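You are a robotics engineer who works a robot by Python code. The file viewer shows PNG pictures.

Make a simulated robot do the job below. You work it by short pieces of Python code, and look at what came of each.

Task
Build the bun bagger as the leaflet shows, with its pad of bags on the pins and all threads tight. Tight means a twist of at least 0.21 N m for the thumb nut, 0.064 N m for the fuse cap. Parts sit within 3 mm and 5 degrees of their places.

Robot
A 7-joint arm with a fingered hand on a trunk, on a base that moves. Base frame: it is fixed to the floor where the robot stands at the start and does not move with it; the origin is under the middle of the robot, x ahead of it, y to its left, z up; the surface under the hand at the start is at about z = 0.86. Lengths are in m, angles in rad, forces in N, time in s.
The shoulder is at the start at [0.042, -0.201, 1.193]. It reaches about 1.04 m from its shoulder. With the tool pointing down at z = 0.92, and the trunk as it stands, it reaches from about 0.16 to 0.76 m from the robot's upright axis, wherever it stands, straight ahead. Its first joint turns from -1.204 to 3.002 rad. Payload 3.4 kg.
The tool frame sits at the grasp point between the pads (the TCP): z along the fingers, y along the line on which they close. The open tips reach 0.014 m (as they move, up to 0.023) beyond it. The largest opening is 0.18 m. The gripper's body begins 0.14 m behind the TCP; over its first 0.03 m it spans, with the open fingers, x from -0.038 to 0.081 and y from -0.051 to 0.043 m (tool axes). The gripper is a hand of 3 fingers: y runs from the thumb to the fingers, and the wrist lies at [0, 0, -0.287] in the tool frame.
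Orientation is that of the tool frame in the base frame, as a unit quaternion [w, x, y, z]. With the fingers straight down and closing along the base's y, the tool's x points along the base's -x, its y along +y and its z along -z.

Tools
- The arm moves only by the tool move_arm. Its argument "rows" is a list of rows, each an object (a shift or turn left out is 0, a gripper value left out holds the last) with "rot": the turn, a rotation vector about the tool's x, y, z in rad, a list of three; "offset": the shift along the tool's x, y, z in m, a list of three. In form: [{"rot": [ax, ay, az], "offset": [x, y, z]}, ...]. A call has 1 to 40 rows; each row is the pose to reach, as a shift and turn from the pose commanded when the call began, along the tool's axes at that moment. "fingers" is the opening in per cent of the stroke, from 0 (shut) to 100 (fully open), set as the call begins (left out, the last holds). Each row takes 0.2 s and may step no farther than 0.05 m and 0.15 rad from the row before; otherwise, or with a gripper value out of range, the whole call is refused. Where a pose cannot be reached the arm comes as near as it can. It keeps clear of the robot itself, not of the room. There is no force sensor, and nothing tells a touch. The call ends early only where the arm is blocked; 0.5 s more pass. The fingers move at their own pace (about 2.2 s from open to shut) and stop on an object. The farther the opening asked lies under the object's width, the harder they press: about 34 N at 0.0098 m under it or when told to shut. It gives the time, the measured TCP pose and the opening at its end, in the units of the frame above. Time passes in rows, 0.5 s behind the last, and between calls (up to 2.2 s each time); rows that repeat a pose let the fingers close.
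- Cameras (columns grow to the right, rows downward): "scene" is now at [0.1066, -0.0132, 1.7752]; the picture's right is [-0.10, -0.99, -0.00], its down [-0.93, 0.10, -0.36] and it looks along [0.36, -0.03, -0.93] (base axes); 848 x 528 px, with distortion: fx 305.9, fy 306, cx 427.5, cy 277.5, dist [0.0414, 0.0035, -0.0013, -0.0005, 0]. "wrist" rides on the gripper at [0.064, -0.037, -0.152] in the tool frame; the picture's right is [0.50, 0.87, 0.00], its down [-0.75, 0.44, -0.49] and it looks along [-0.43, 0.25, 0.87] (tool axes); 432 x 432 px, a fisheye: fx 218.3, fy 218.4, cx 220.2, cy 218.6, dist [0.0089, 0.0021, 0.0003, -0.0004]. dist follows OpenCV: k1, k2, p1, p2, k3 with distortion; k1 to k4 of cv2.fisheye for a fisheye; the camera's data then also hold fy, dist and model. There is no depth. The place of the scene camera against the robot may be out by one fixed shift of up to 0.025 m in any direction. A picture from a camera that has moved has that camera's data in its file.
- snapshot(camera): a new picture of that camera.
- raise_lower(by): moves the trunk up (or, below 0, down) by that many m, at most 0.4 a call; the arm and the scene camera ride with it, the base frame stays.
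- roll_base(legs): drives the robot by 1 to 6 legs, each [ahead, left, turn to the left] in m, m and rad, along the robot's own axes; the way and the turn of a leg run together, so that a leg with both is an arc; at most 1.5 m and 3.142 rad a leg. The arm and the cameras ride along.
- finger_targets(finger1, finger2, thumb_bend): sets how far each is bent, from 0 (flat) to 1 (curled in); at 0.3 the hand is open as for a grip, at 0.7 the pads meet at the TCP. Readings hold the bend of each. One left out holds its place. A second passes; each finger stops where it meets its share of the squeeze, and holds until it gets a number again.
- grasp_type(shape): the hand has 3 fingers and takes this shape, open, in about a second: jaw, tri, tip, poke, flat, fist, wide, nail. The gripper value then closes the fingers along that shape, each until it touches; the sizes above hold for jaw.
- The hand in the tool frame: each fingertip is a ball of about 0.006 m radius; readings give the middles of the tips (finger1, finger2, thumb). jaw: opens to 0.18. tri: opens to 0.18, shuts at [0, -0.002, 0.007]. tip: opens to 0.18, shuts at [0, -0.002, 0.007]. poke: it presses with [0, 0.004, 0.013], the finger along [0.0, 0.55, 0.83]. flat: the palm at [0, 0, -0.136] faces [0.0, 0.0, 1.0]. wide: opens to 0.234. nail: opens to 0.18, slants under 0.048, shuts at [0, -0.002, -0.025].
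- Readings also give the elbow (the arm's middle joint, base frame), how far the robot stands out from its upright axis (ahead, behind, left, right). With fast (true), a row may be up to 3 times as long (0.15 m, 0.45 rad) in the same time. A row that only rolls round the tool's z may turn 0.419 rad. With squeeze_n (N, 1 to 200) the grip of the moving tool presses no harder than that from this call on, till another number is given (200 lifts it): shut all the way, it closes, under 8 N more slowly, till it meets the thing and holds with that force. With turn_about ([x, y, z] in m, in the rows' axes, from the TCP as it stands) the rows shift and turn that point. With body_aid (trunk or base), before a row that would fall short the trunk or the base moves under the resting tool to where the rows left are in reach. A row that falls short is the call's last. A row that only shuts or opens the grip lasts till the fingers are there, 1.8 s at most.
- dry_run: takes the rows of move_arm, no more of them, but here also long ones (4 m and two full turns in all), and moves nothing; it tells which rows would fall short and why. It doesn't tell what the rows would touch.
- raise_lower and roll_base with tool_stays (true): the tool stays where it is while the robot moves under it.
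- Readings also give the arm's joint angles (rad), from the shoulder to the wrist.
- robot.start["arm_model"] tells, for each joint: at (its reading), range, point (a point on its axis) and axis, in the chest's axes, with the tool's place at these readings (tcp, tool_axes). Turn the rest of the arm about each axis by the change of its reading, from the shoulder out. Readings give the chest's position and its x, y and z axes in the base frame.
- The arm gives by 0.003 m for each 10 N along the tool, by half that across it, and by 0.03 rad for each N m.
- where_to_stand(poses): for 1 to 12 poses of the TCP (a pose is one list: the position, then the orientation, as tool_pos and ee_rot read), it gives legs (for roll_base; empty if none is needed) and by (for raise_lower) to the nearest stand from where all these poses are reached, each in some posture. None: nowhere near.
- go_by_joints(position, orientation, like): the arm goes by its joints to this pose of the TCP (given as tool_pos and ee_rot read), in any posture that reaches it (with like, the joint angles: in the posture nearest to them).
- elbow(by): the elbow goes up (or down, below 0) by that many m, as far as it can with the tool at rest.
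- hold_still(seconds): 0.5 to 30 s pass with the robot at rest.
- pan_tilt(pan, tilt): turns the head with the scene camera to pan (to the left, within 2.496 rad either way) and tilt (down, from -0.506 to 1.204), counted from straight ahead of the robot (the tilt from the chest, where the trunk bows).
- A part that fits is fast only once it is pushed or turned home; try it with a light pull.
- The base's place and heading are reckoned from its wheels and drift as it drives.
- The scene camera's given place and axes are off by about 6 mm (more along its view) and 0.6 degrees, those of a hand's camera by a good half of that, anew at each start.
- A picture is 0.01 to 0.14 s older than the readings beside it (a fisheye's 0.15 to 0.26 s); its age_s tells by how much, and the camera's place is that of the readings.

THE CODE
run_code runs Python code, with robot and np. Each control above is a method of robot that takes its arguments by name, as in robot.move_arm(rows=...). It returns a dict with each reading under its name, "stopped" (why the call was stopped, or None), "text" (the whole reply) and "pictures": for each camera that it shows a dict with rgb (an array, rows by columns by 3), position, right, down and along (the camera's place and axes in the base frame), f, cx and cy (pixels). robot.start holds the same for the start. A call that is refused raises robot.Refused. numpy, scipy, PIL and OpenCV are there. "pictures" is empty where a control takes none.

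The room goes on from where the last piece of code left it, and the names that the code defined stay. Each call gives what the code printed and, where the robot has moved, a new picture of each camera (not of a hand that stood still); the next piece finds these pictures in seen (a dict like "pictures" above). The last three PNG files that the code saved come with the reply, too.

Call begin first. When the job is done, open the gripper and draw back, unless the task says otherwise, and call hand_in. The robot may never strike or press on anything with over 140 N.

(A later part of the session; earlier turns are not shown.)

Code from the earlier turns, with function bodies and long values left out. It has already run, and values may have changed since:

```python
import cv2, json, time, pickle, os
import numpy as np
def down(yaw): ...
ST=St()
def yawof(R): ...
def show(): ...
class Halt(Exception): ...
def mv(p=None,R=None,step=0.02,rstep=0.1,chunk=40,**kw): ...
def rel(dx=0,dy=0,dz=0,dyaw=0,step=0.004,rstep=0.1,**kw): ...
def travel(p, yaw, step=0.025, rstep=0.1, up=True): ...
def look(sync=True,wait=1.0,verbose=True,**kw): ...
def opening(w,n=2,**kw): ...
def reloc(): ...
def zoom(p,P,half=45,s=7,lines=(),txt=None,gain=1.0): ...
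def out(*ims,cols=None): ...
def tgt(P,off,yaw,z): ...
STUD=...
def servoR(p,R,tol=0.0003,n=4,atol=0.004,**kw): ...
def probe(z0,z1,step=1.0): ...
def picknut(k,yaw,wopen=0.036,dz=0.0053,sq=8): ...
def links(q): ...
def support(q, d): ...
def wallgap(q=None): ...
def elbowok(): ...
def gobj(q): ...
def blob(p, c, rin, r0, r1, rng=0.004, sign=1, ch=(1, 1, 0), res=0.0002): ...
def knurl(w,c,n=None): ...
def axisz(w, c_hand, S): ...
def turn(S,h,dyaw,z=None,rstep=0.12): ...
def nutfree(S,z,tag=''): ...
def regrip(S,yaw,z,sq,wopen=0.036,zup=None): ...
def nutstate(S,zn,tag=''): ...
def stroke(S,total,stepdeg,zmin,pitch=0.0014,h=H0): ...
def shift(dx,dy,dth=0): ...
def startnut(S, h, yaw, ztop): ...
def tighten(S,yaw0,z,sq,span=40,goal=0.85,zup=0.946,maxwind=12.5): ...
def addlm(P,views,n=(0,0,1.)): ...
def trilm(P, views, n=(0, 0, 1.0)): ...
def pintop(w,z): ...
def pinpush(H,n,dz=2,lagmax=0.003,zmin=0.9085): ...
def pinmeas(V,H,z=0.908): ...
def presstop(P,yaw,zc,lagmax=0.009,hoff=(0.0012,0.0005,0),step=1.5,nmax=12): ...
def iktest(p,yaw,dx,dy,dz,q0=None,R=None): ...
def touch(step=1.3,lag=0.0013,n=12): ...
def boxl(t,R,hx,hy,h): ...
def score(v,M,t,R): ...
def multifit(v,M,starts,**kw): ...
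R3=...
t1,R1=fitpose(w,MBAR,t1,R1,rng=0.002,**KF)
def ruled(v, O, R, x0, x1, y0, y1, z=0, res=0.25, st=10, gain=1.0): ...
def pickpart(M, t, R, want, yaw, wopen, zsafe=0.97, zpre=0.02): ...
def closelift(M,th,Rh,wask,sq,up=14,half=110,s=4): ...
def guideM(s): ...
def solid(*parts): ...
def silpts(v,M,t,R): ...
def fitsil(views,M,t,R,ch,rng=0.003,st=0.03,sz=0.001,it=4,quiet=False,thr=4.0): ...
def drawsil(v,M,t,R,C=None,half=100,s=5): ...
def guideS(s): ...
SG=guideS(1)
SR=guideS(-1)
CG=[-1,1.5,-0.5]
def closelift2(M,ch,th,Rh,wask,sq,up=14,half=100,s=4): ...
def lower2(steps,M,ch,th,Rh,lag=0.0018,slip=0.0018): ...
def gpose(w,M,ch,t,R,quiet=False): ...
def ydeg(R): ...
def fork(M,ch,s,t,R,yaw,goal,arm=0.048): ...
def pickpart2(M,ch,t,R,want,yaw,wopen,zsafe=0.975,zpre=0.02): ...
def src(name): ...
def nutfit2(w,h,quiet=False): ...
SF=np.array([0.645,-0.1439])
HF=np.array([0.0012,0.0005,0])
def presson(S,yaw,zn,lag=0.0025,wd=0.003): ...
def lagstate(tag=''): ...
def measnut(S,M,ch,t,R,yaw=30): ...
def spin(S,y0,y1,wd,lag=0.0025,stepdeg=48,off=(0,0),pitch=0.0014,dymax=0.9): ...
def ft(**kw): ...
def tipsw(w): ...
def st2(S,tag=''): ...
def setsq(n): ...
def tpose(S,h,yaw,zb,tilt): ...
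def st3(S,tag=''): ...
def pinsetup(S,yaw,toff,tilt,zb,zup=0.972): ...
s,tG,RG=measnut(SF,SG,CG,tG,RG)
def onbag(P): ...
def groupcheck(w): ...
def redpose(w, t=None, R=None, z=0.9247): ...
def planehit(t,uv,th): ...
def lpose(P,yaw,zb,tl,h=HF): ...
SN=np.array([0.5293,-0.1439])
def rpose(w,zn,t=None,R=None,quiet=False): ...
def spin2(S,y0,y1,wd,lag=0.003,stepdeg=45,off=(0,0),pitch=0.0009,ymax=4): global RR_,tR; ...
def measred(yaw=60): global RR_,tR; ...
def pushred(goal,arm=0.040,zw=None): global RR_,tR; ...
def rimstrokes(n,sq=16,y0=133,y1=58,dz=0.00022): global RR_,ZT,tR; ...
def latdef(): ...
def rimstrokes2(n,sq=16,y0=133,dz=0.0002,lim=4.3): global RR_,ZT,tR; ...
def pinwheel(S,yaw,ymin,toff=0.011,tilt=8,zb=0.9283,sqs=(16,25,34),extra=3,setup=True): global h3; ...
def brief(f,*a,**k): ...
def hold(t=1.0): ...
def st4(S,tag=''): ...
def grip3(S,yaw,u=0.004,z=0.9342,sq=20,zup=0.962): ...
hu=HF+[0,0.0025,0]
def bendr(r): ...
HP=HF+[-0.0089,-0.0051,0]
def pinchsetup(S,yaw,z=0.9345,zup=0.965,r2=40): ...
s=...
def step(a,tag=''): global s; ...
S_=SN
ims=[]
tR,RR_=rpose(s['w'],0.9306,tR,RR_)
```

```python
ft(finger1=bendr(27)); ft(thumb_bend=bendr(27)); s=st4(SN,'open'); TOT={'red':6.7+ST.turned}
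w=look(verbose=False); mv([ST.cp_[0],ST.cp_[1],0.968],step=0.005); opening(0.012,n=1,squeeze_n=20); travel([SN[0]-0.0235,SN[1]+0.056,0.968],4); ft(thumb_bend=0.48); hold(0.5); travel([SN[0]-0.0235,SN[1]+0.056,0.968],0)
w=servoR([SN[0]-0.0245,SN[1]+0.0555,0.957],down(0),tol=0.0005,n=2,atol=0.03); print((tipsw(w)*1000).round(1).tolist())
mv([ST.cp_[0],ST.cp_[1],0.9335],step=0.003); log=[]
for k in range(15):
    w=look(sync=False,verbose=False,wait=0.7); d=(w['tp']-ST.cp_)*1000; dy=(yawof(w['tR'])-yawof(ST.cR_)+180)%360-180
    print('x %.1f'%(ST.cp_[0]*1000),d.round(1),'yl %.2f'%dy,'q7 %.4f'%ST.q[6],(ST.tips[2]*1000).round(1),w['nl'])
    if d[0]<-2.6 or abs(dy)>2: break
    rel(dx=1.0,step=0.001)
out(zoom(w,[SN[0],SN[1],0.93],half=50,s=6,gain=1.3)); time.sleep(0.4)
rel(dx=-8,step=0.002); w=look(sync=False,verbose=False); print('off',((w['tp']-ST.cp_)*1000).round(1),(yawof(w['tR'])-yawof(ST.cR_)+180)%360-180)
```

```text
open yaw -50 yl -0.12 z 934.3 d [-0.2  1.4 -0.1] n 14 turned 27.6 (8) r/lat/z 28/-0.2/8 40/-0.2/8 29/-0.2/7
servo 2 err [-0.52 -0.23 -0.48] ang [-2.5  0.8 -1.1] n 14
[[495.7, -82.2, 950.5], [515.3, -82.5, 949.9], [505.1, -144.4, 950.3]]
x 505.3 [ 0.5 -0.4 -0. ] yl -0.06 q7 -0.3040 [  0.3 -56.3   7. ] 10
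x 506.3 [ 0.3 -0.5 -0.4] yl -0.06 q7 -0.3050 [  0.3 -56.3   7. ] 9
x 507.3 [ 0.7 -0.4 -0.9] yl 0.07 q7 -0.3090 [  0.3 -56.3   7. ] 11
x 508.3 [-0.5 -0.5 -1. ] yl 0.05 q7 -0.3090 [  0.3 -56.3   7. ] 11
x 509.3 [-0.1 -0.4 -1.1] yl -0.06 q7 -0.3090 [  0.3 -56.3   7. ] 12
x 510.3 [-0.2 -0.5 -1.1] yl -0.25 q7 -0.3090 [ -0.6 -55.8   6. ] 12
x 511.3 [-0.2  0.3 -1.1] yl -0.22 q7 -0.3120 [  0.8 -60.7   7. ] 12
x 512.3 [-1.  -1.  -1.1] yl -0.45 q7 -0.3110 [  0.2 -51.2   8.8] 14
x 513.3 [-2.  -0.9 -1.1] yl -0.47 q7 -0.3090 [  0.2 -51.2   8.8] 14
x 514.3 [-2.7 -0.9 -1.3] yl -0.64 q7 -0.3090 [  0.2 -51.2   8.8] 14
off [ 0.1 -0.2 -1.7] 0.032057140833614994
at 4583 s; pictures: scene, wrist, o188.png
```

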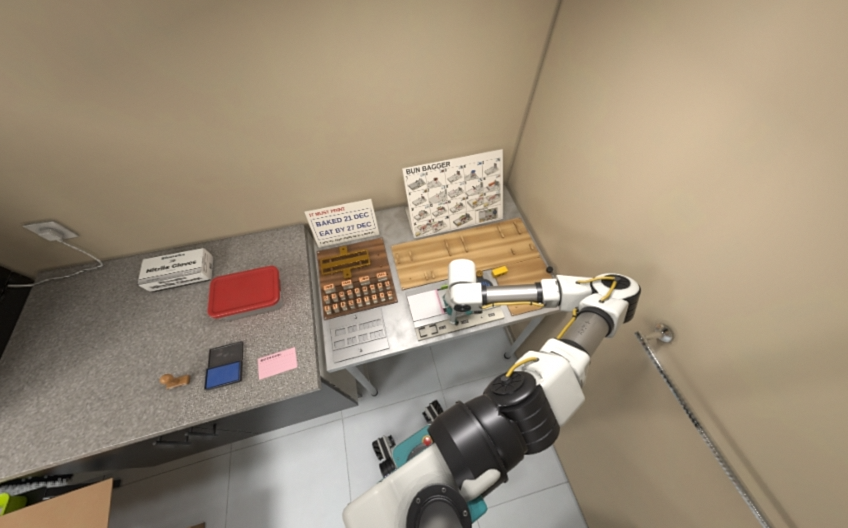

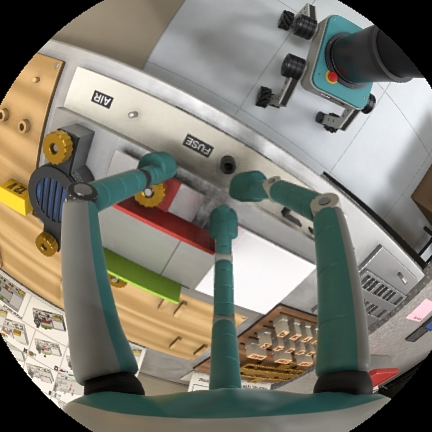

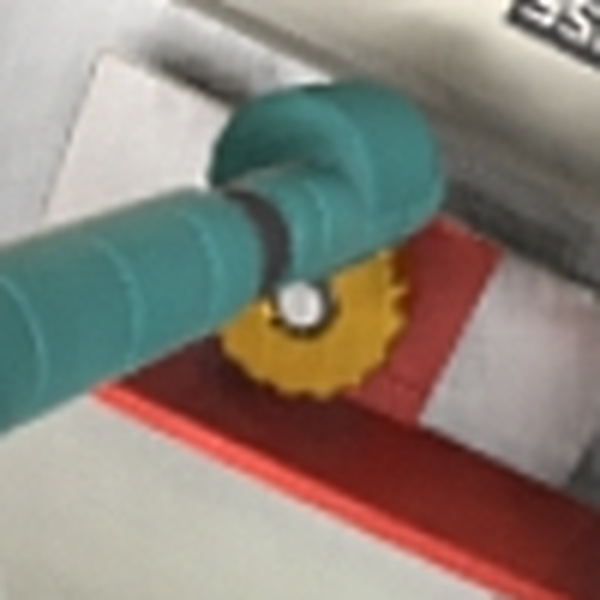

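```python
def pinchgeo(al,Rb=17.8):
    th=np.radians(150-al); nx=Rb*np.cos(th); r1=-2*nx/0.866; ny=0.5*r1-Rb*np.sin(th); return HF+[nx/1000,ny/1000,0],r1,Rb*np.sin(th)-ny
def pinch(S,y0,y1,al=35,z=0.9345,sqs=(12,22,34),r2=40,latmax=2.5,zup=0.965,stepd=3):
    global HP,S_,ims
    HP,r1,r3=pinchgeo(al); S_=S; ims=[]
    w=look(verbose=False); mv([ST.cp_[0],ST.cp_[1],max(zup,ST.cp_[2])],step=0.005); mv([S[0],S[1],zup],down(ST.yaw),step=0.01); opening(0.04,n=1,squeeze_n=8); turn(S,HF,y0+6-ST.yaw,rstep=0.145); turn(S,HP,-6)
    ft(finger1=bendr(r1+6),finger2=bendr(r2),thumb_bend=bendr(r3+5)); hold(0.5)
    w=servoR(tgt(S,HP,y0,z+0.023),down(y0),tol=0.0004,n=3,atol=0.03); print((tipsw(w)*1000).round(1).tolist())
    for zz in (z+0.011,z):
        mv(tgt(S,HP,y0,zz),y0,step=0.003); s=st2(S,'down')
        if np.abs(s['d']).max()>2.5: raise Halt('lag')
    ST.d0=s['d'].copy(); ST.wp=(s['ph']+s['y'])%22.5; ST.turned=0
    lat=lambda: latdef()[0]
    for sq in sqs:
        setsq(sq); ft(thumb_bend=bendr(r3-min(sq,34)*0.07)); ft(finger1=bendr(r1-13)); hold(0.5); s=step(0,'sq%d'%sq)
        while lat()<-2.2 and ST.yaw>y1 and ST.tips[0,0]>0.004: s=step(stepd)
    n=0
    while ST.yaw>y1 and n<2 and np.abs(s['d']-ST.d0).max()<3.5 and ST.tips[0,0]>0.004:
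        s=step(stepd); n=n+1 if lat()>latmax else 0
    ft(finger1=bendr(r1+7)); ft(thumb_bend=bendr(r3+5)); s=st4(S,'open'); return s
s=pinch(SN,-12,-50,sqs=(12,22,34,44)); TOT['red']+=ST.turned; print(TOT); tR,RR_=rpose(s['w'],0.9306,tR,RR_)
out(*ims[-10:],cols=5); time.sleep(0.5)
```

```text
servo 1 err [ 0.05  0.08 -0.49] ang [-0.3 -2.7 -0.2] n 15
[[518.8, -122.0, 951.0], [575.5, -126.6, 951.2], [531.0, -166.6, 951.4]]
down yaw -12 yl -0.03 z 945.3 d(0.8 -0.1 -0.2) n17 ph 3.0 world 13.4 (9) c [-7.  -7.4] tips [[21.1, 12.4], [-35.3, 19.7], [-0.1, -28.7]]
down yaw -12 yl -0.05 z 933.9 d(0.2 -0.1 -0.6) n15 ph 3.2 world 13.6 (8) c [-6.6 -7.5] tips [[21.1, 12.4], [-35.3, 19.7], [-0.1, -28.7]]
sq12 yaw -12 yl -0.01 z 934.6 d [-0.3  0.7  0.7] n 15 turned 0.5 (8) r/lat/z 17/-0.9/9 40/-0.6/7 25/-0.1/7
sq22 yaw -12 yl 0.04 z 934.9 d [-0.6 -0.3  0.9] n 15 turned 0.9 (8) r/lat/z 17/-2.5/10 40/-0.6/7 23/-0.4/7
 yaw -15 yl 0.18 z 935.1 d [-0.  -0.   1.2] n 16 turned 0.9 (7) r/lat/z 18/-1.6/10 40/-0.6/7 23/0.3/8
sq34 yaw -15 yl 0.10 z 934.6 d [0.4 0.7 0.7] n 14 turned 1.7 (6) r/lat/z 13/-3.5/10 40/-0.6/7 24/-0.3/8
 yaw -18 yl 0.09 z 934.5 d [0.5 0.4 0.6] n 16 turned 0.6 (3) r/lat/z 13/-3.5/10 40/-0.6/7 24/-0.3/8
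 yaw -21 yl 0.20 z 934.5 d [1.  0.4 0.6] n 16 turned -0.5 (5) r/lat/z 13/-3.5/10 40/-0.6/7 24/-0.3/8
 yaw -24 yl -0.16 z 934.6 d [-0.1  1.3  0.6] n 19 turned 1.2 (6) r/lat/z 12/-3.6/10 40/-0.6/7 26/-0.3/8
 yaw -27 yl 0.11 z 934.7 d [-0.1  0.8  0.8] n 19 turned 0.4 (6) r/lat/z 13/-4.2/9 40/-0.6/7 24/0.3/8
 yaw -30 yl 0.04 z 934.5 d [0.3 1.  0.6] n 20 turned -0.2 (7) r/lat/z 13/-4.2/9 40/-0.6/7 24/0.3/8
 yaw -33 yl 0.07 z 933.9 d [-0.3  1.4 -0. ] n 18 turned 0.0 (5) r/lat/z 13/-3.4/9 40/-0.6/7 25/0.5/7
 yaw -36 yl -0.11 z 933.9 d [ 0.3  1.1 -0.1] n 23 turned 1.1 (6) r/lat/z 13/-3.4/9 40/-0.6/7 25/0.5/7
 yaw -39 yl -0.08 z 933.9 d [ 0.5  1.5 -0. ] n 19 turned -0.1 (7) r/lat/z 14/-2.1/9 40/-0.6/7 25/0.2/9
sq44 yaw -39 yl -0.12 z 934.2 d [0.  0.  0.2] n 20 turned 1.2 (7) r/lat/z 16/-3.2/10 40/-0.6/7 24/0.2/8
 yaw -42 yl 0.17 z 934.0 d [0.7 0.5 0.1] n 23 turned 0.4 (7) r/lat/z 16/-1.5/10 40/-0.6/7 24/0.0/7
 yaw -45 yl 0.10 z 934.5 d [1.4 0.5 0.6] n 18 turned 0.2 (5) r/lat/z 15/1.2/10 40/-0.6/7 26/0.4/8
 yaw -48 yl 0.10 z 934.9 d [ 1.5 -0.2  1. ] n 16 turned 1.1 (8) r/lat/z 17/1.1/10 40/-0.6/7 23/-1.1/8
 yaw -51 yl 0.19 z 934.7 d [ 1.4 -1.2  0.8] n 16 turned 1.4 (8) r/lat/z 18/-0.1/10 40/-0.6/7 21/0.5/8
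open yaw -51 yl 0.09 z 934.6 d [1.8 0.5 0.6] n 14 turned 1.4 (8) r/lat/z 25/-0.3/9 40/-0.6/7 28/0.1/7
{'red': np.float64(35.68502500951139)}
sil [ 528.32 -143.2   918.24] yaw 0.02 lean [ 0.03 -0.01] n 49 med 0.25 sd [0.23 0.21 0.19] [0.16 0.13 0.33]
at 4639 s; pictures: scene, wrist, o189.png
```

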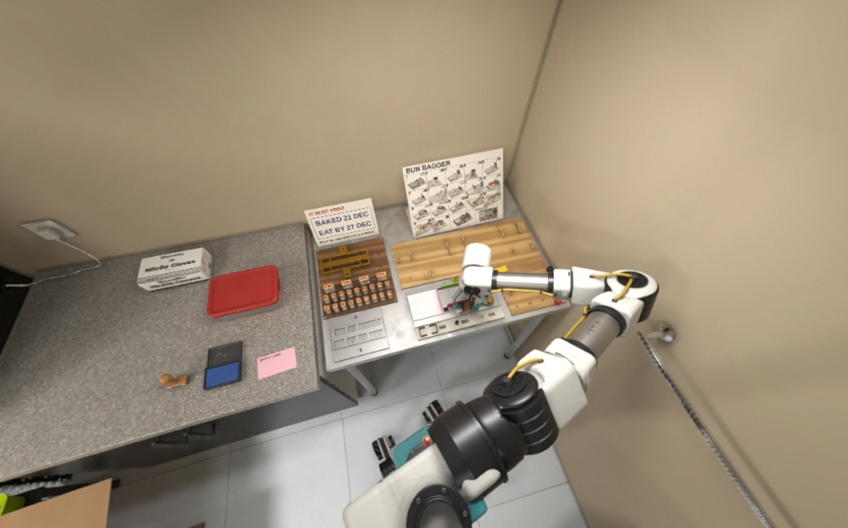

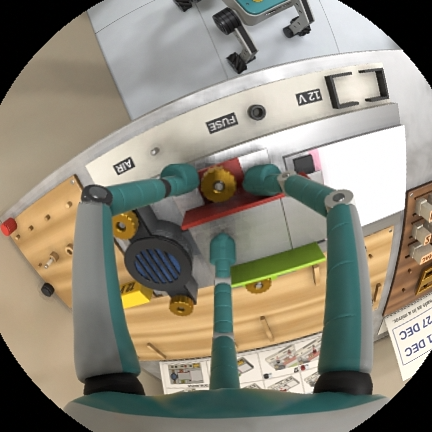

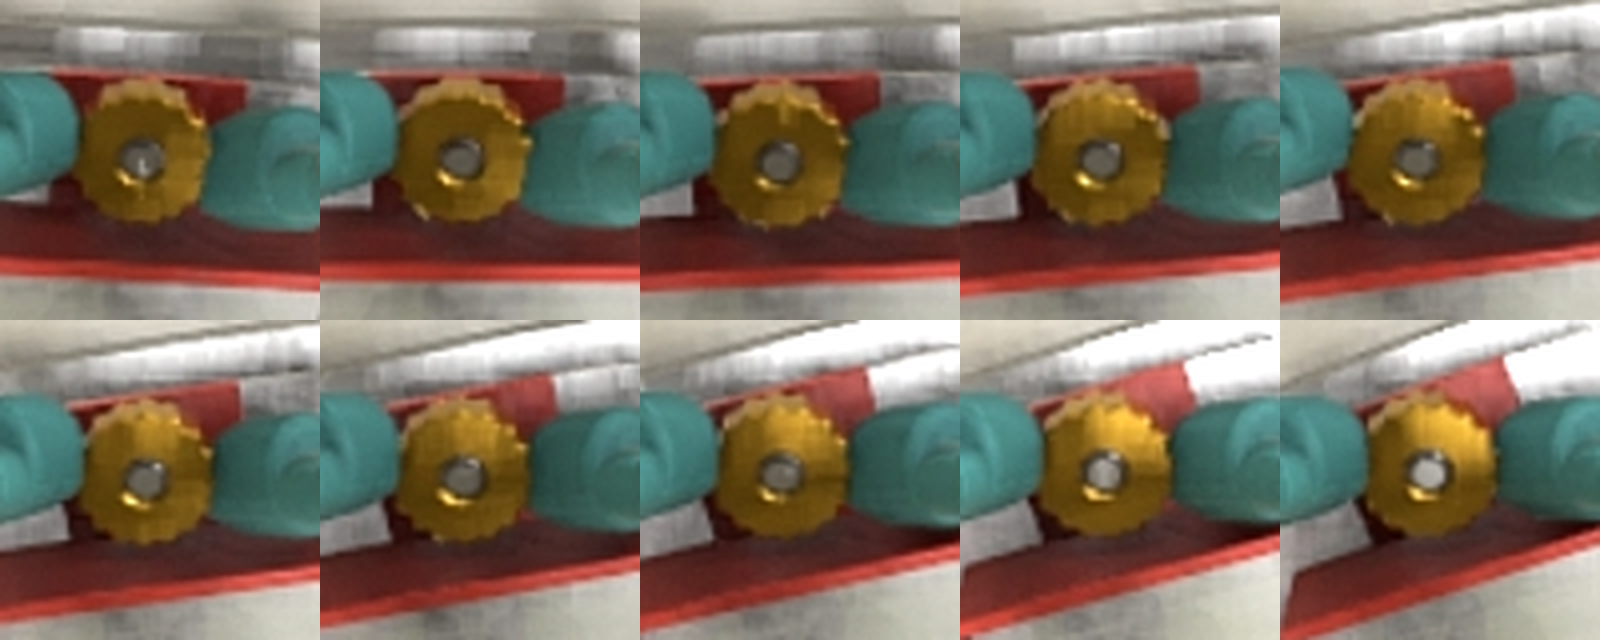

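```python
w=look(verbose=False); mv([ST.cp_[0],ST.cp_[1],0.965],step=0.005); mv([SN[0],SN[1],0.965],down(ST.yaw),step=0.01); opening(0.04,n=1,squeeze_n=8); turn(SN,HF,50-ST.yaw,rstep=0.145)
# yaw 50: finger1 at 200 deg (free side), finger2 at 80 deg (beside the wall), thumb at 320 deg (beyond the wall)
ft(finger1=bendr(25),finger2=bendr(26),thumb_bend=bendr(55)); hold(0.5)
w=servoR(tgt(SN,HF,50,0.957),down(50),tol=0.0005,n=2,atol=0.03); print((tipsw(w)*1000).round(1).tolist())
```

```text
servo 2 err [ 0.46 -0.34 -0.16] ang [ 1.3 -6.6  3.5] n 8
[[503.0, -154.1, 950.1], [533.4, -119.3, 949.9], [571.2, -181.0, 950.1]]
at 4653 s; pictures: scene, wrist
```

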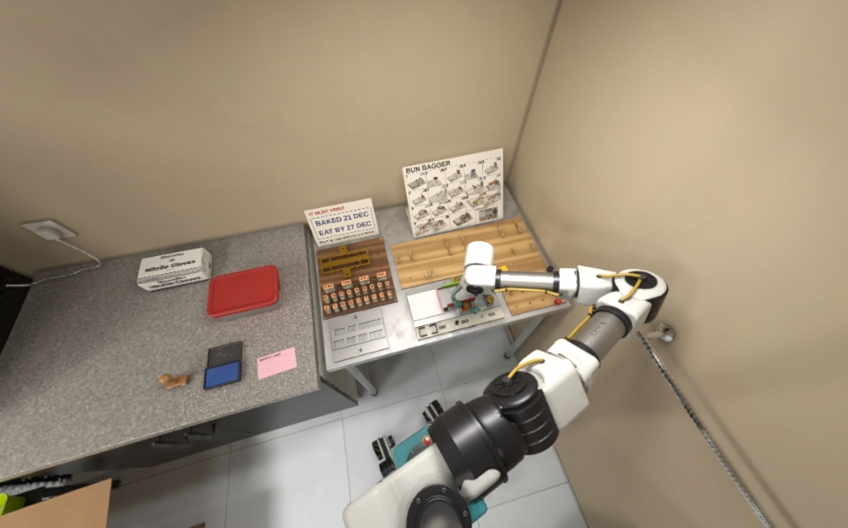

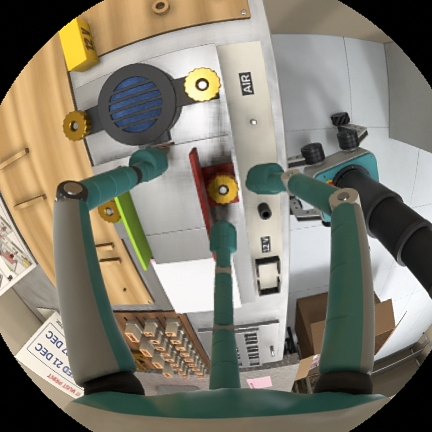

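```python
turn(SN,HF,14); ft(thumb_bend=bendr(53)); w=servoR(tgt(SN,HF,64,0.957),down(64),tol=0.0005,n=2,atol=0.03); print((tipsw(w)*1000).round(1).tolist())
for zz in (0.945,0.9345):
    mv(tgt(SN,HF,64,zz),64,step=0.003); s=st2(SN,'down')
    if np.abs(s['d']).max()>2.5: raise Halt('lag')
ST.d0=s['d'].copy(); ST.wp=(s['ph']+s['y'])%22.5; ST.turned=0; c0=np.array(ST.r['chest position']); e1=np.array([np.cos(np.radians(150)),np.sin(np.radians(150)),0])
for sq in (10,20,30,38,48):
    setsq(sq); ft(finger1=0.76); mv(tgt(SN,HF+e1*0.00014*sq,64,0.9345),64,step=0.002); ft(finger1=0.77); s=st4(SN,'sq%d'%sq); print('    lag %.2f'%np.linalg.norm((s['d']-ST.d0)[:2]),'chest',((np.array(ST.r['chest position'])-c0)*1000).round(1))
    if abs(latdef()[0])>4 or np.linalg.norm((s['d']-ST.d0)[:2])>9.5: break
mv(tgt(SN,HF+e1*0.001,64,0.9345),64,step=0.002); ft(finger1=bendr(27)); s=st4(SN,'off')
```

```text
servo 1 err [-0.12 -0.32  0.32] ang [ 0.2  3.6 -1.8] n 6
[[507.0, -160.2, 949.4], [527.9, -119.0, 949.5], [577.6, -168.7, 949.9]]
down yaw 64 yl 0.03 z 945.7 d(0.4 -0.3 0.7) n6 ph -6.0 world 13.0 (7) c [1.5 1.2] tips [[23.5, 13.4], [-22.7, 12.6], [0.4, -53.8]]
down yaw 64 yl 0.14 z 936.1 d(0.4 0.1 1.6) n8 ph -5.8 world 13.3 (7) c [1.  1.4] tips [[23.5, 13.4], [-22.7, 12.6], [0.4, -53.8]]
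sq10 yaw 64 yl 0.05 z 935.5 d [-1.9 -1.7 -0.6] n 7 turned 0.5 (7) r/lat/z 17/-0.7/5 26/-0.4/7 54/-0.4/7
    lag 2.54 chest [-0.1 -1.2 -0.3]
sq20 yaw 64 yl 0.12 z 935.5 d [-3.6 -3.5 -0.6] n 5 turned 0.6 (6) r/lat/z 15/-0.8/4 26/-0.4/7 54/-0.4/7
    lag 5.00 chest [-2.2 -0.2  0.9]
sq30 yaw 64 yl -0.02 z 936.2 d [-5.7 -4.7  0. ] n 6 turned -0.7 (4) r/lat/z 13/0.9/2 26/-0.4/7 54/-0.4/7
    lag 7.45 chest [-1.5 -0.7  0.1]
sq38 yaw 64 yl -0.02 z 936.2 d [-6.6 -5.6  0.1] n 6 turned 0.6 (3) r/lat/z 13/-0.1/2 26/-0.4/7 54/-0.4/7
    lag 8.59 chest [-2.6 -2.5  0.4]
sq48 yaw 64 yl 0.01 z 936.4 d [-7.  -5.8  0.3] n 6 turned 1.5 (4) r/lat/z 13/0.6/3 26/-0.4/7 54/-0.4/7
    lag 9.06 chest [-2.8 -2.7  0.4]
off yaw 64 yl 0.04 z 935.0 d [-0.1 -1.7 -1.2] n 8 turned 0.0 (6) r/lat/z 29/-0.4/6 26/-0.4/7 54/-0.4/7
at 4681 s; pictures: scene, wrist
```

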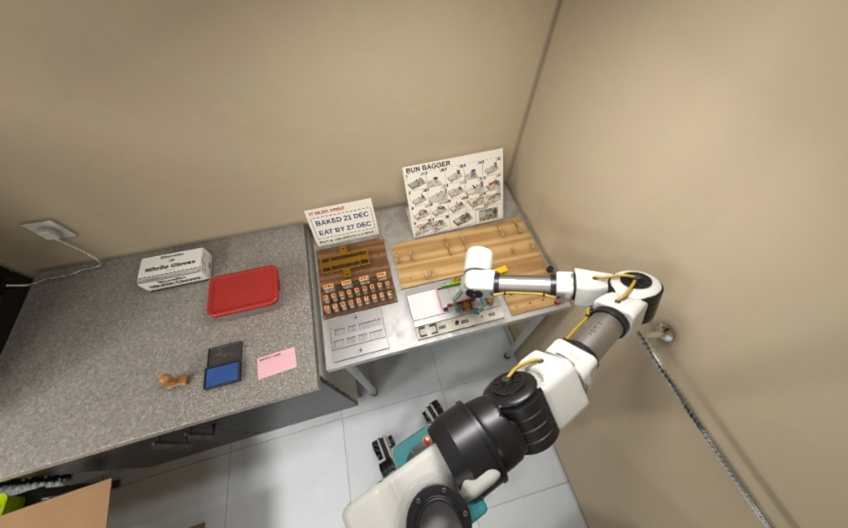

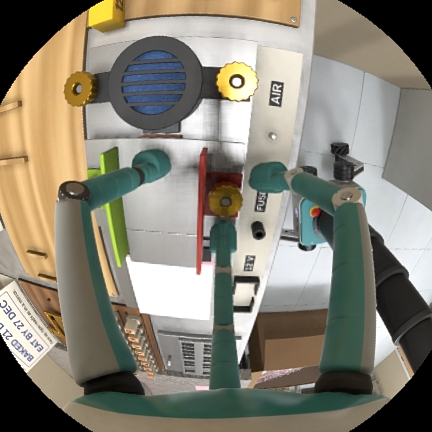

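```python
w=look(verbose=False); mv([ST.cp_[0],ST.cp_[1],0.975],step=0.006); opening(0.04,n=1,squeeze_n=8); travel([SF[0],SF[1],0.975],-60); q=reloc(); show()
travel([SF[0],SF[1],0.975],-180); show()
ST.zn=0.9308
s=pinch(SF,-187,-204,al=30,sqs=(12,22,34),zup=0.968); TOT['green']=ST.turned; print(TOT,ST.q.round(2)); tG,RG=gpose(s['w'],SG,CG,tG,RG)
out(*ims[-10:],cols=5); time.sleep(0.5)
```

```text
loc n=32/32 med 0.16 dp [ 0.37  0.22 -0.3 ] dr [ 1.7 -0.4  2.7] tcp [ 644.65 -141.6   974.22]
rebase 0.157 [ 0.37  0.22 -0.3 ]
loc n=31/31 med 0.15 dp [-0.03 -0.01  0.01] dr [ 1.8 -0.6 -0. ] tcp [ 644.62 -141.6   974.24]
rebase -0.001 [-0.03 -0.01  0.01]
p [ 644.9 -142.9  974.9] yaw -60.1 z [-0.008  0.003 -1.   ] w 0.0387 q [ 1.12  1.28 -1.35  1.94  1.37 -1.42  0.42] elb [ 0.359 -0.364  1.325] trunk [-0.486, 0.056] t 4692.7
p [ 646.2 -145.   975.3] yaw -179.9 z [-0.    -0.006 -1.   ] w 0.0387 q [ 1.06  1.28 -1.27  1.94  1.35 -1.44  2.51] elb [ 0.352 -0.362  1.319] trunk [-0.486, 0.056] t 4699.2
servo 3 err [0.54 0.3  0.2 ] ang [-2.6  3.9 -1.2] n 9
[[657.2, -163.3, 949.5], [599.6, -163.7, 949.2], [638.8, -122.1, 948.8]]
down yaw -187 yl 0.10 z 945.8 d(-0.3 0.6 0.3) n7 ph 4.4 world 20.0 (5) c [-7.7 -4.1] tips [[22.6, 12.8], [-34.5, 20.2], [-0.6, -25.9]]
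down yaw -187 yl 0.10 z 935.1 d(0.1 0.1 0.6) n6 ph 3.8 world 19.4 (7) c [-7.1 -3.9] tips [[22.6, 12.8], [-34.5, 20.2], [-0.6, -25.9]]
sq12 yaw -187 yl 0.10 z 935.2 d [0.3 0.2 0.1] n 6 turned -0.4 (7) r/lat/z 21/-0.7/10 40/0.2/8 21/-0.5/6
sq22 yaw -187 yl -0.06 z 934.7 d [ 1.2 -1.  -0.4] n 6 turned -0.1 (7) r/lat/z 18/-1.5/9 40/0.2/8 22/0.1/8
sq34 yaw -187 yl 0.11 z 935.1 d [1.3 0.6 0. ] n 5 turned -0.5 (6) r/lat/z 19/-3.6/10 40/0.2/8 20/-0.1/8
 yaw -190 yl 0.38 z 934.7 d [ 1.5  0.5 -0.4] n 4 turned 0.2 (8) r/lat/z 19/-2.2/10 40/0.2/8 20/-0.1/8
 yaw -193 yl 0.20 z 935.1 d [1.4 1.  0. ] n 6 turned 0.2 (6) r/lat/z 20/-2.5/10 40/0.2/8 19/0.0/8
 yaw -196 yl 0.16 z 934.9 d [ 0.9 -1.2 -0.2] n 9 turned -0.5 (8) r/lat/z 19/-0.3/10 40/0.2/8 22/0.8/8
 yaw -199 yl 0.20 z 935.2 d [ 0.6 -0.4  0.1] n 7 turned -0.4 (7) r/lat/z 20/-0.1/12 40/0.2/8 20/0.2/8
 yaw -202 yl 0.00 z 935.3 d [ 0.2 -0.4  0.2] n 8 turned -0.8 (9) r/lat/z 20/0.6/10 40/0.2/8 20/-0.1/8
 yaw -205 yl -0.02 z 935.4 d [ 0.5 -0.   0.3] n 10 turned -0.7 (9) r/lat/z 20/1.3/11 40/0.2/8 20/-0.1/8
open yaw -205 yl -0.06 z 935.0 d [-0.1 -0.6 -0.1] n 10 turned -0.1 (9) r/lat/z 28/-0.0/8 40/0.2/8 27/-0.2/6
{'red': np.float64(35.68502500951139), 'green': np.float64(-0.10387180195286305)} [ 0.99  1.27 -1.3   1.94  1.3  -1.36  2.96]
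sil [ 645.18 -143.55  918.43] yaw -0.94 lean [-0.02  0.  ] n 41 med 0.24 sd [0.11 0.11 0.16] [0.16 0.19 0.27]
at 4738 s; pictures: scene, wrist, o190.png
```

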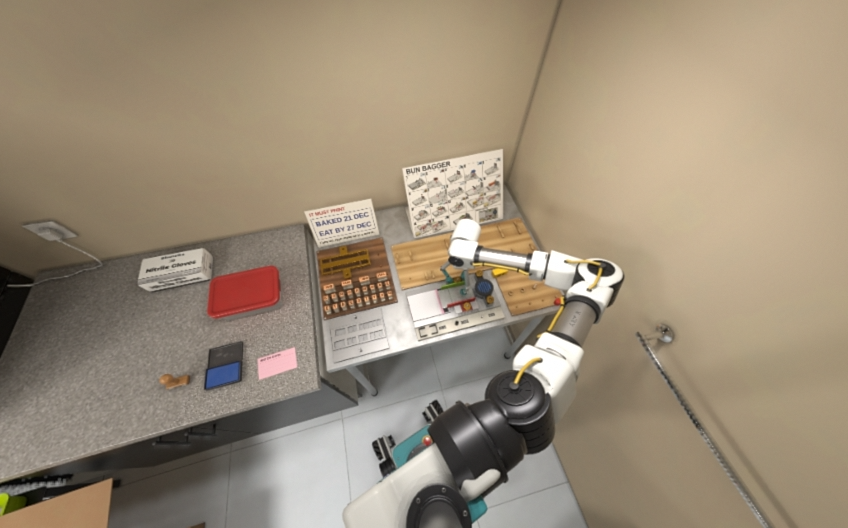

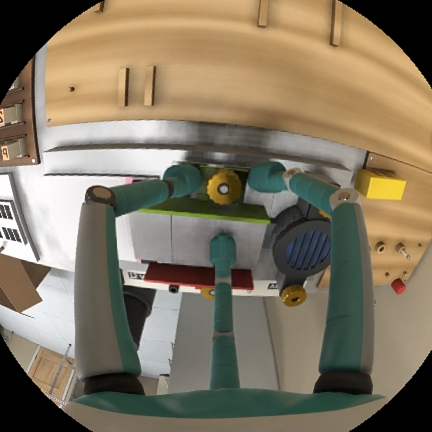

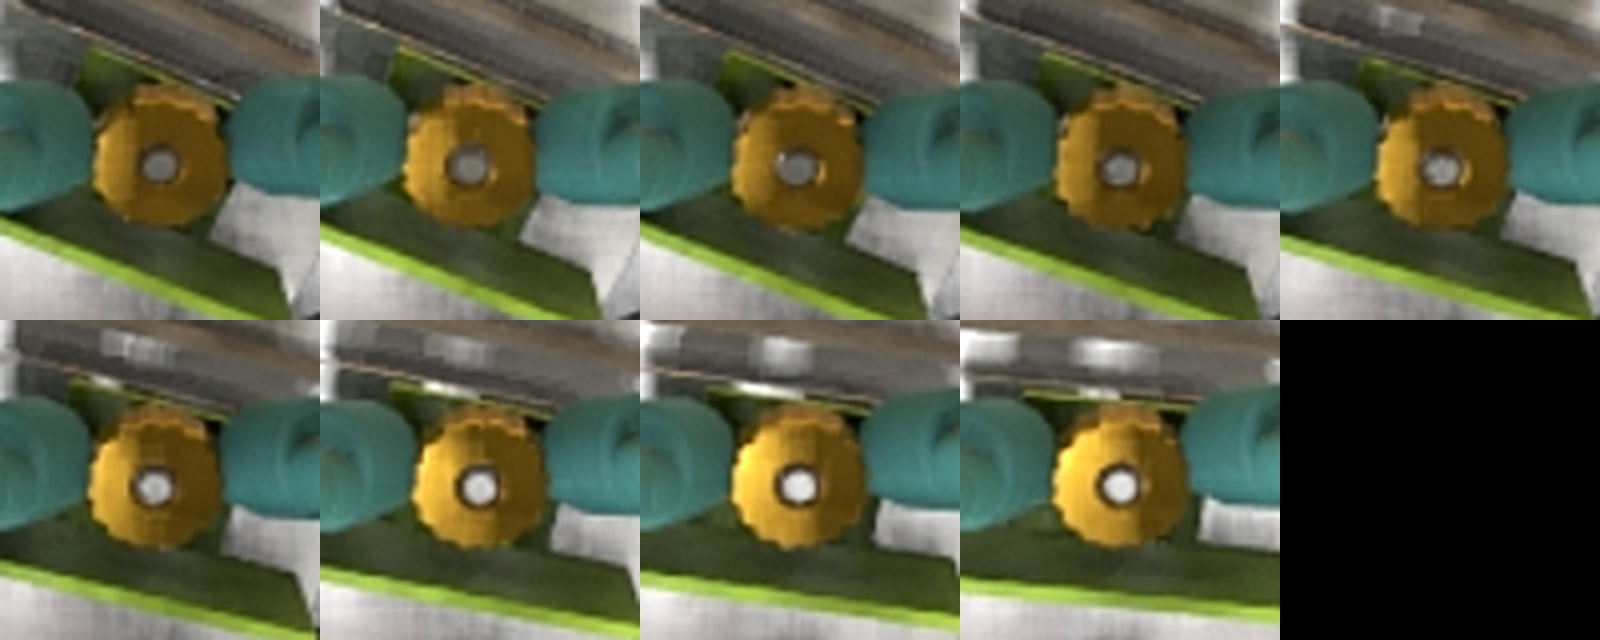

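```python
E1=np.array([np.cos(np.radians(150)),np.sin(np.radians(150)),0])
def firm1(S,y0,al=28,push=7,z=0.9352,r2=40,zup=0.968,ca=0.23):
    global HP,S_,ims,R1,R3
    HP,R1,R3=pinchgeo(al); S_=S; ims=[]; hb=HP-E1*push/1000
    w=look(verbose=False); mv([ST.cp_[0],ST.cp_[1],max(zup,ST.cp_[2])],step=0.005); opening(0.04,n=1,squeeze_n=8); travel([S[0],S[1],zup],y0+6); turn(S,hb,-6)
    ft(finger1=bendr(R1-push+6),finger2=bendr(r2),thumb_bend=bendr(R3+11)); hold(0.5)
    w=servoR(tgt(S,hb,y0,z+0.023),down(y0),tol=0.0004,n=3,atol=0.03); print((tipsw(w)*1000).round(1).tolist())
    for zz in (z+0.011,z):
        mv(tgt(S,hb,y0,zz),y0,step=0.003); s=st2(S,'down')
        if np.abs(s['d']).max()>2.5: raise Halt('lag')
    ST.d0=s['d'].copy(); ST.wp=(s['ph']+s['y'])%22.5; ST.turned=0
    for sq in (12,24,34):
        setsq(sq); mv(tgt(S,hb+E1*ca*sq/1000*0.8,y0,z),y0,step=0.002); ft(finger1=bendr(R1-push-14)); mv(tgt(S,hb+E1*ca*sq/1000,y0,z),y0,step=0.002); s=step(0,'sq%d'%sq); print('     c',(s['c'][:2]*1000).round(1),'lag %.1f'%np.linalg.norm((s['d']-ST.d0)[:2]))
    ST.pre=ca*34-push
    for k in range(3):
        ST.pre+=3.4; mv(tgt(S,HP+E1*ST.pre/1000,y0,z),y0,step=0.002); s=step(0,'pre%.1f'%ST.pre); print('     c',(s['c'][:2]*1000).round(1),'lag %.1f'%np.linalg.norm((s['d']-ST.d0)[:2]))
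        if abs(latdef()[0])>6 or np.linalg.norm((s['d']-ST.d0)[:2])>13: break
    print('want c',(HP[:2]*1000).round(1),R1,R3); return s
s=firm1(SN,-14)
out(*ims,cols=6); time.sleep(0.5)
```

```text
servo 2 err [ 0.3  -0.15 -0.22] ang [-6.6 -3.8 -2.1] n 13
[[516.7, -121.8, 952.1], [570.7, -126.5, 950.9], [526.0, -167.7, 951.3]]
down yaw -14 yl 0.02 z 946.5 d(1.0 0.1 0.3) n16 ph 3.9 world 12.5 (7) c [-3.1 -7.7] tips [[19.4, 11.1], [-34.2, 19.5], [-0.7, -31.2]]
down yaw -14 yl 0.10 z 935.5 d(1.2 -0.2 0.3) n12 ph 4.3 world 12.9 (7) c [-3.6 -7.4] tips [[19.4, 11.1], [-34.2, 19.5], [-0.7, -31.2]]
sq12 yaw -14 yl 0.11 z 935.4 d [-1.1  1.3 -0.1] n 12 turned 0.2 (6) r/lat/z 17/-0.0/8 39/-0.2/8 31/0.7/7
     c [-4.3 -6.7] lag 1.7
sq24 yaw -14 yl 0.11 z 934.9 d [-2.2  2.7 -0.6] n 14 turned -0.0 (7) r/lat/z 15/-1.3/8 39/-0.2/8 31/0.7/7
     c [-5.3 -6.9] lag 3.5
sq34 yaw -14 yl 0.21 z 935.3 d [-3.6  4.9 -0.2] n 11 turned 0.7 (8) r/lat/z 15/-1.7/8 39/-0.2/8 31/0.7/7
     c [-5.3 -7.4] lag 6.1
pre4.2 yaw -14 yl 0.22 z 935.5 d [-4.8  5.6  0. ] n 15 turned 1.3 (9) r/lat/z 17/-2.5/9 39/-0.2/8 31/0.7/7
     c [-6.9 -6.3] lag 7.4
pre7.6 yaw -14 yl 0.20 z 936.0 d [-2.1  5.   0.5] n 17 turned 1.3 (2) r/lat/z 7/-6.4/7 39/-0.2/8 31/0.7/7
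     c [-13.3  -5.7] lag 5.4
want c [-8.2 -3.7] 21.784209938455074 19.298407253941235
at 4775 s; pictures: scene, wrist, o191.png
```

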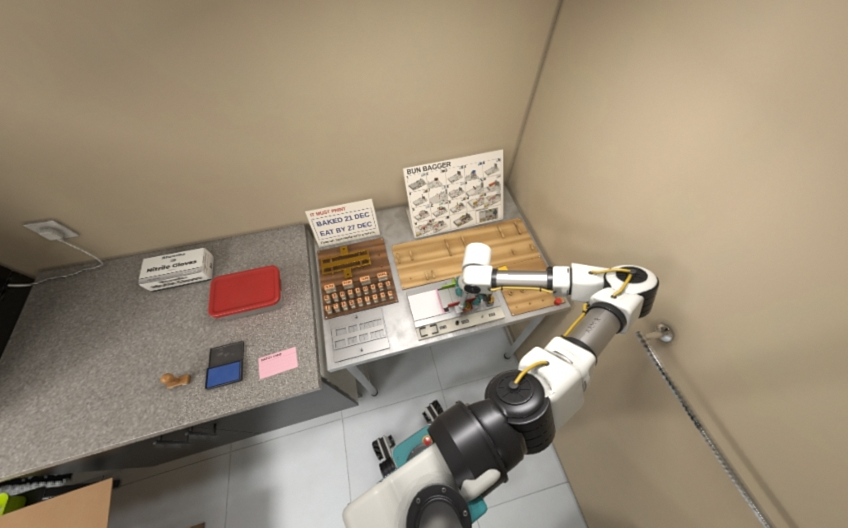

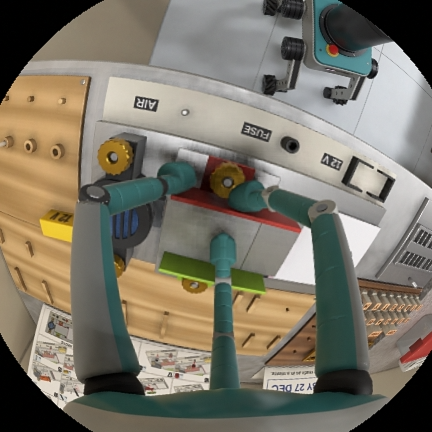

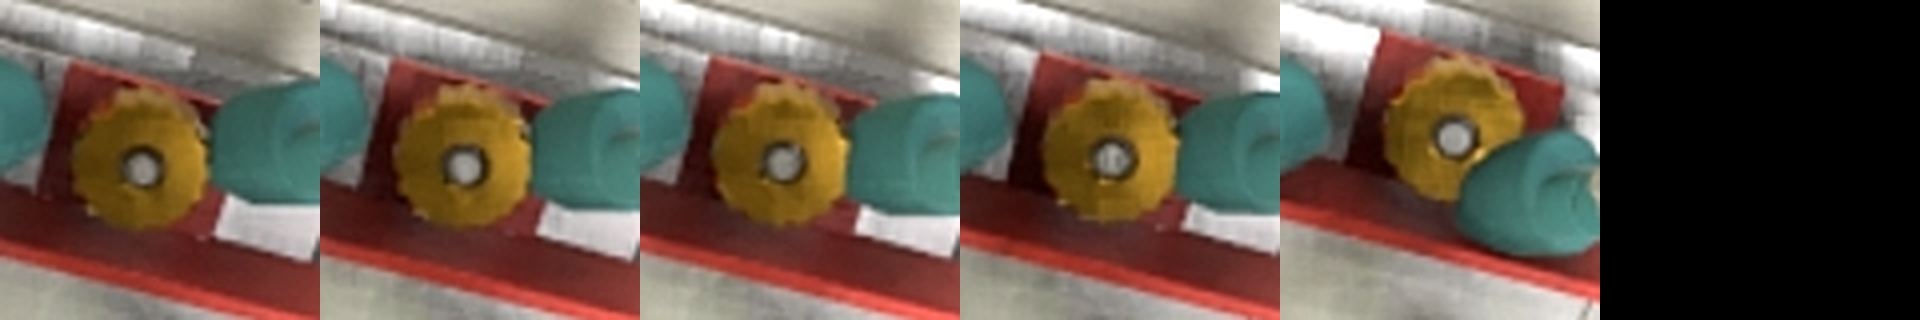

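```python
hb=HP-E1*0.007
mv(tgt(SN,hb+E1*0.003,-14,0.9355),-14,step=0.002); ft(finger1=bendr(24)); s=st4(SN,'open'); w=look(verbose=False); mv([ST.cp_[0],ST.cp_[1],0.968],step=0.005); w=look(); tR,RR_=rpose(w,0.9306,tR,RR_); s=nutstate(SN,0.9308,'nut')
out(drawsil(w,SR,tR,RR_,half=70,s=5)); time.sleep(0.4)
```

```text
open yaw -14 yl 0.04 z 934.6 d [-0.1 -0.8 -1.2] n 15 turned 0.6 (9) r/lat/z 24/0.2/8 39/-0.2/8 31/0.7/7
vis [ 536.28 -140.44  968.91] yaw -13.93 tilt [-1.7 -4. ] n 16 | vis-cmd [-0.16 -0.23  0.91] vis-cam [-0.6  0.3  0. ] w 0.0337
sil [ 528.42 -143.12  917.96] yaw -0.13 lean [-0.05  0.06] n 71 med 0.11 sd [0.22 0.2  0.15] [0.15 0.12 0.35]
nut yaw -14 ylag -0.00 tcpz 968.9 lag -0.0 [-0.  0.] nutz 931.0 miss -0.1 knurl 3.4 (7) w 0.0337
at 4783 s; pictures: scene, wrist, o192.png
```

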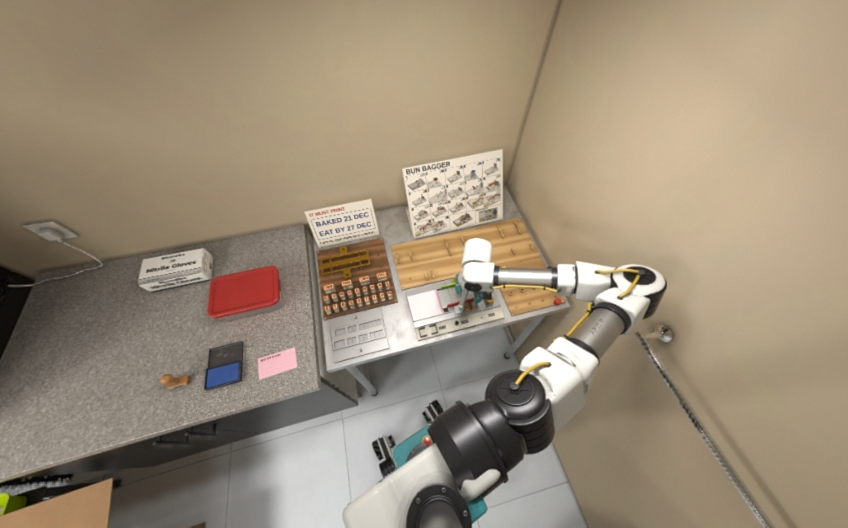

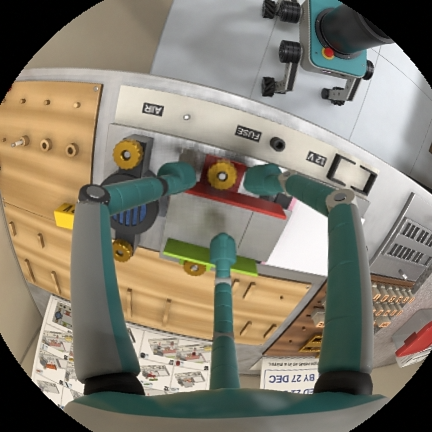

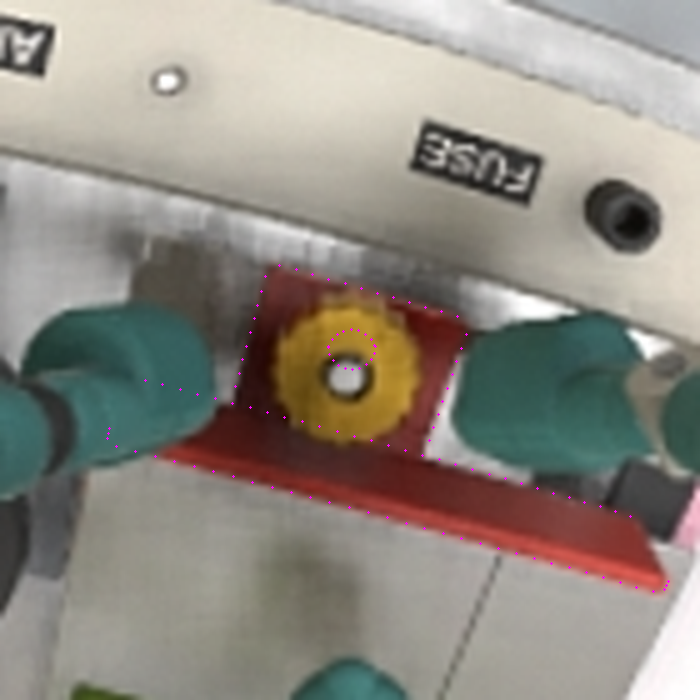

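```python
print(STUD)
SA=np.array([0.5295,-0.234]); SB=np.array([0.6449,-0.2337]); ST.zn=0.9375
mv([ST.cp_[0],ST.cp_[1],0.975],step=0.006); opening(0.04,n=1,squeeze_n=8); travel([SA[0],SA[1],0.975],-110)
s=pinch(SA,-120,-160,al=29,z=0.9418,sqs=(12,22,28,34),r2=27,zup=0.975); TOT['A']=ST.turned
out(*ims[-10:],cols=5); time.sleep(0.5)
```

```text
{'FR': array([ 0.6449, -0.2337,  0.933 ]), 'NR': array([ 0.5292, -0.2339,  0.933 ]), 'FM': array([ 0.6452, -0.1437,  0.928 ]), 'NM': array([ 0.5292, -0.1439,  0.928 ])}
servo 3 err [0.14 0.48 0.3 ] ang [ 1.2  2.6 -1.8] n 7
[[553.0, -228.9, 957.0], [528.7, -271.8, 957.4], [506.1, -229.7, 957.5]]
down yaw -120 yl 0.14 z 953.6 d(-0.0 1.1 0.8) n5 ph -4.4 world 10.7 (10) c [-6.6 -3.2] tips [[24.6, 13.5], [-24.7, 13.9], [0.5, -26.7]]
down yaw -120 yl 0.18 z 942.3 d(-0.5 0.5 0.5) n5 ph -4.5 world 10.7 (12) c [-7.3 -3.1] tips [[24.6, 13.5], [-24.7, 13.9], [0.5, -26.7]]
sq12 yaw -120 yl 0.09 z 941.9 d [ 0.2  0.7 -0.4] n 7 turned -0.1 (8) r/lat/z 23/-0.9/8 28/-0.3/7 20/0.7/8
sq22 yaw -120 yl 0.11 z 942.2 d [ 0.8  1.5 -0.1] n 7 turned -0.4 (8) r/lat/z 20/-2.7/10 28/-0.3/7 20/-0.2/7
 yaw -123 yl -0.11 z 942.7 d [0.7 1.2 0.4] n 8 turned 0.4 (9) r/lat/z 20/-2.7/10 28/-0.3/7 20/-0.2/7
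 yaw -126 yl -0.20 z 941.5 d [ 1.7  0.  -0.8] n 9 turned -0.6 (9) r/lat/z 15/-1.9/8 28/-0.3/7 19/0.1/7
sq28 yaw -126 yl -0.26 z 941.1 d [ 3.  -0.4 -1.2] n 9 turned -0.5 (8) r/lat/z 13/-0.6/8 28/-0.3/7 20/0.3/6
sq34 yaw -126 yl -0.21 z 941.4 d [ 3.6 -1.3 -0.9] n 9 turned -1.0 (7) r/lat/z 9/-2.9/9 28/-0.3/7 20/-0.1/8
 yaw -129 yl -0.49 z 941.3 d [ 2.5 -2.5 -1. ] n 9 turned -1.2 (7) r/lat/z 12/-1.4/8 28/-0.3/7 18/0.5/8
 yaw -132 yl -0.08 z 941.3 d [ 2.4 -1.8 -0.9] n 9 turned -0.4 (8) r/lat/z 12/-2.6/9 28/-0.3/7 18/0.3/7
 yaw -135 yl -0.19 z 941.2 d [ 2.1 -2.3 -1.1] n 10 turned -0.5 (11) r/lat/z 14/-1.0/8 28/-0.3/7 19/-0.1/8
 yaw -138 yl 0.02 z 942.0 d [ 2.4 -2.4 -0.3] n 10 turned -0.5 (9) r/lat/z 12/-1.9/9 28/-0.3/7 19/0.0/8
 yaw -141 yl -0.19 z 942.1 d [ 2.1 -2.7 -0.2] n 10 turned 0.0 (9) r/lat/z 12/-1.9/9 28/-0.3/7 19/0.0/8
 yaw -144 yl -0.31 z 941.8 d [ 0.7 -2.8 -0.5] n 11 turned 0.1 (10) r/lat/z 13/-1.3/8 28/-0.3/7 19/0.0/8
 yaw -147 yl -0.21 z 941.6 d [ 1.1 -3.5 -0.7] n 15 turned 0.5 (8) r/lat/z 10/-3.5/10 28/-0.3/7 19/-0.5/8
 yaw -150 yl -0.30 z 941.6 d [ 0.8 -3.9 -0.7] n 12 turned 0.6 (7) r/lat/z 10/-2.4/9 28/-0.3/7 19/-0.5/8
open yaw -150 yl -0.27 z 942.2 d [ 0.5  0.1 -0.1] n 14 turned 0.0 (12) r/lat/z 29/-1.3/6 28/-0.3/7 27/-0.3/7
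at 4838 s; pictures: scene, wrist, o193.png
```

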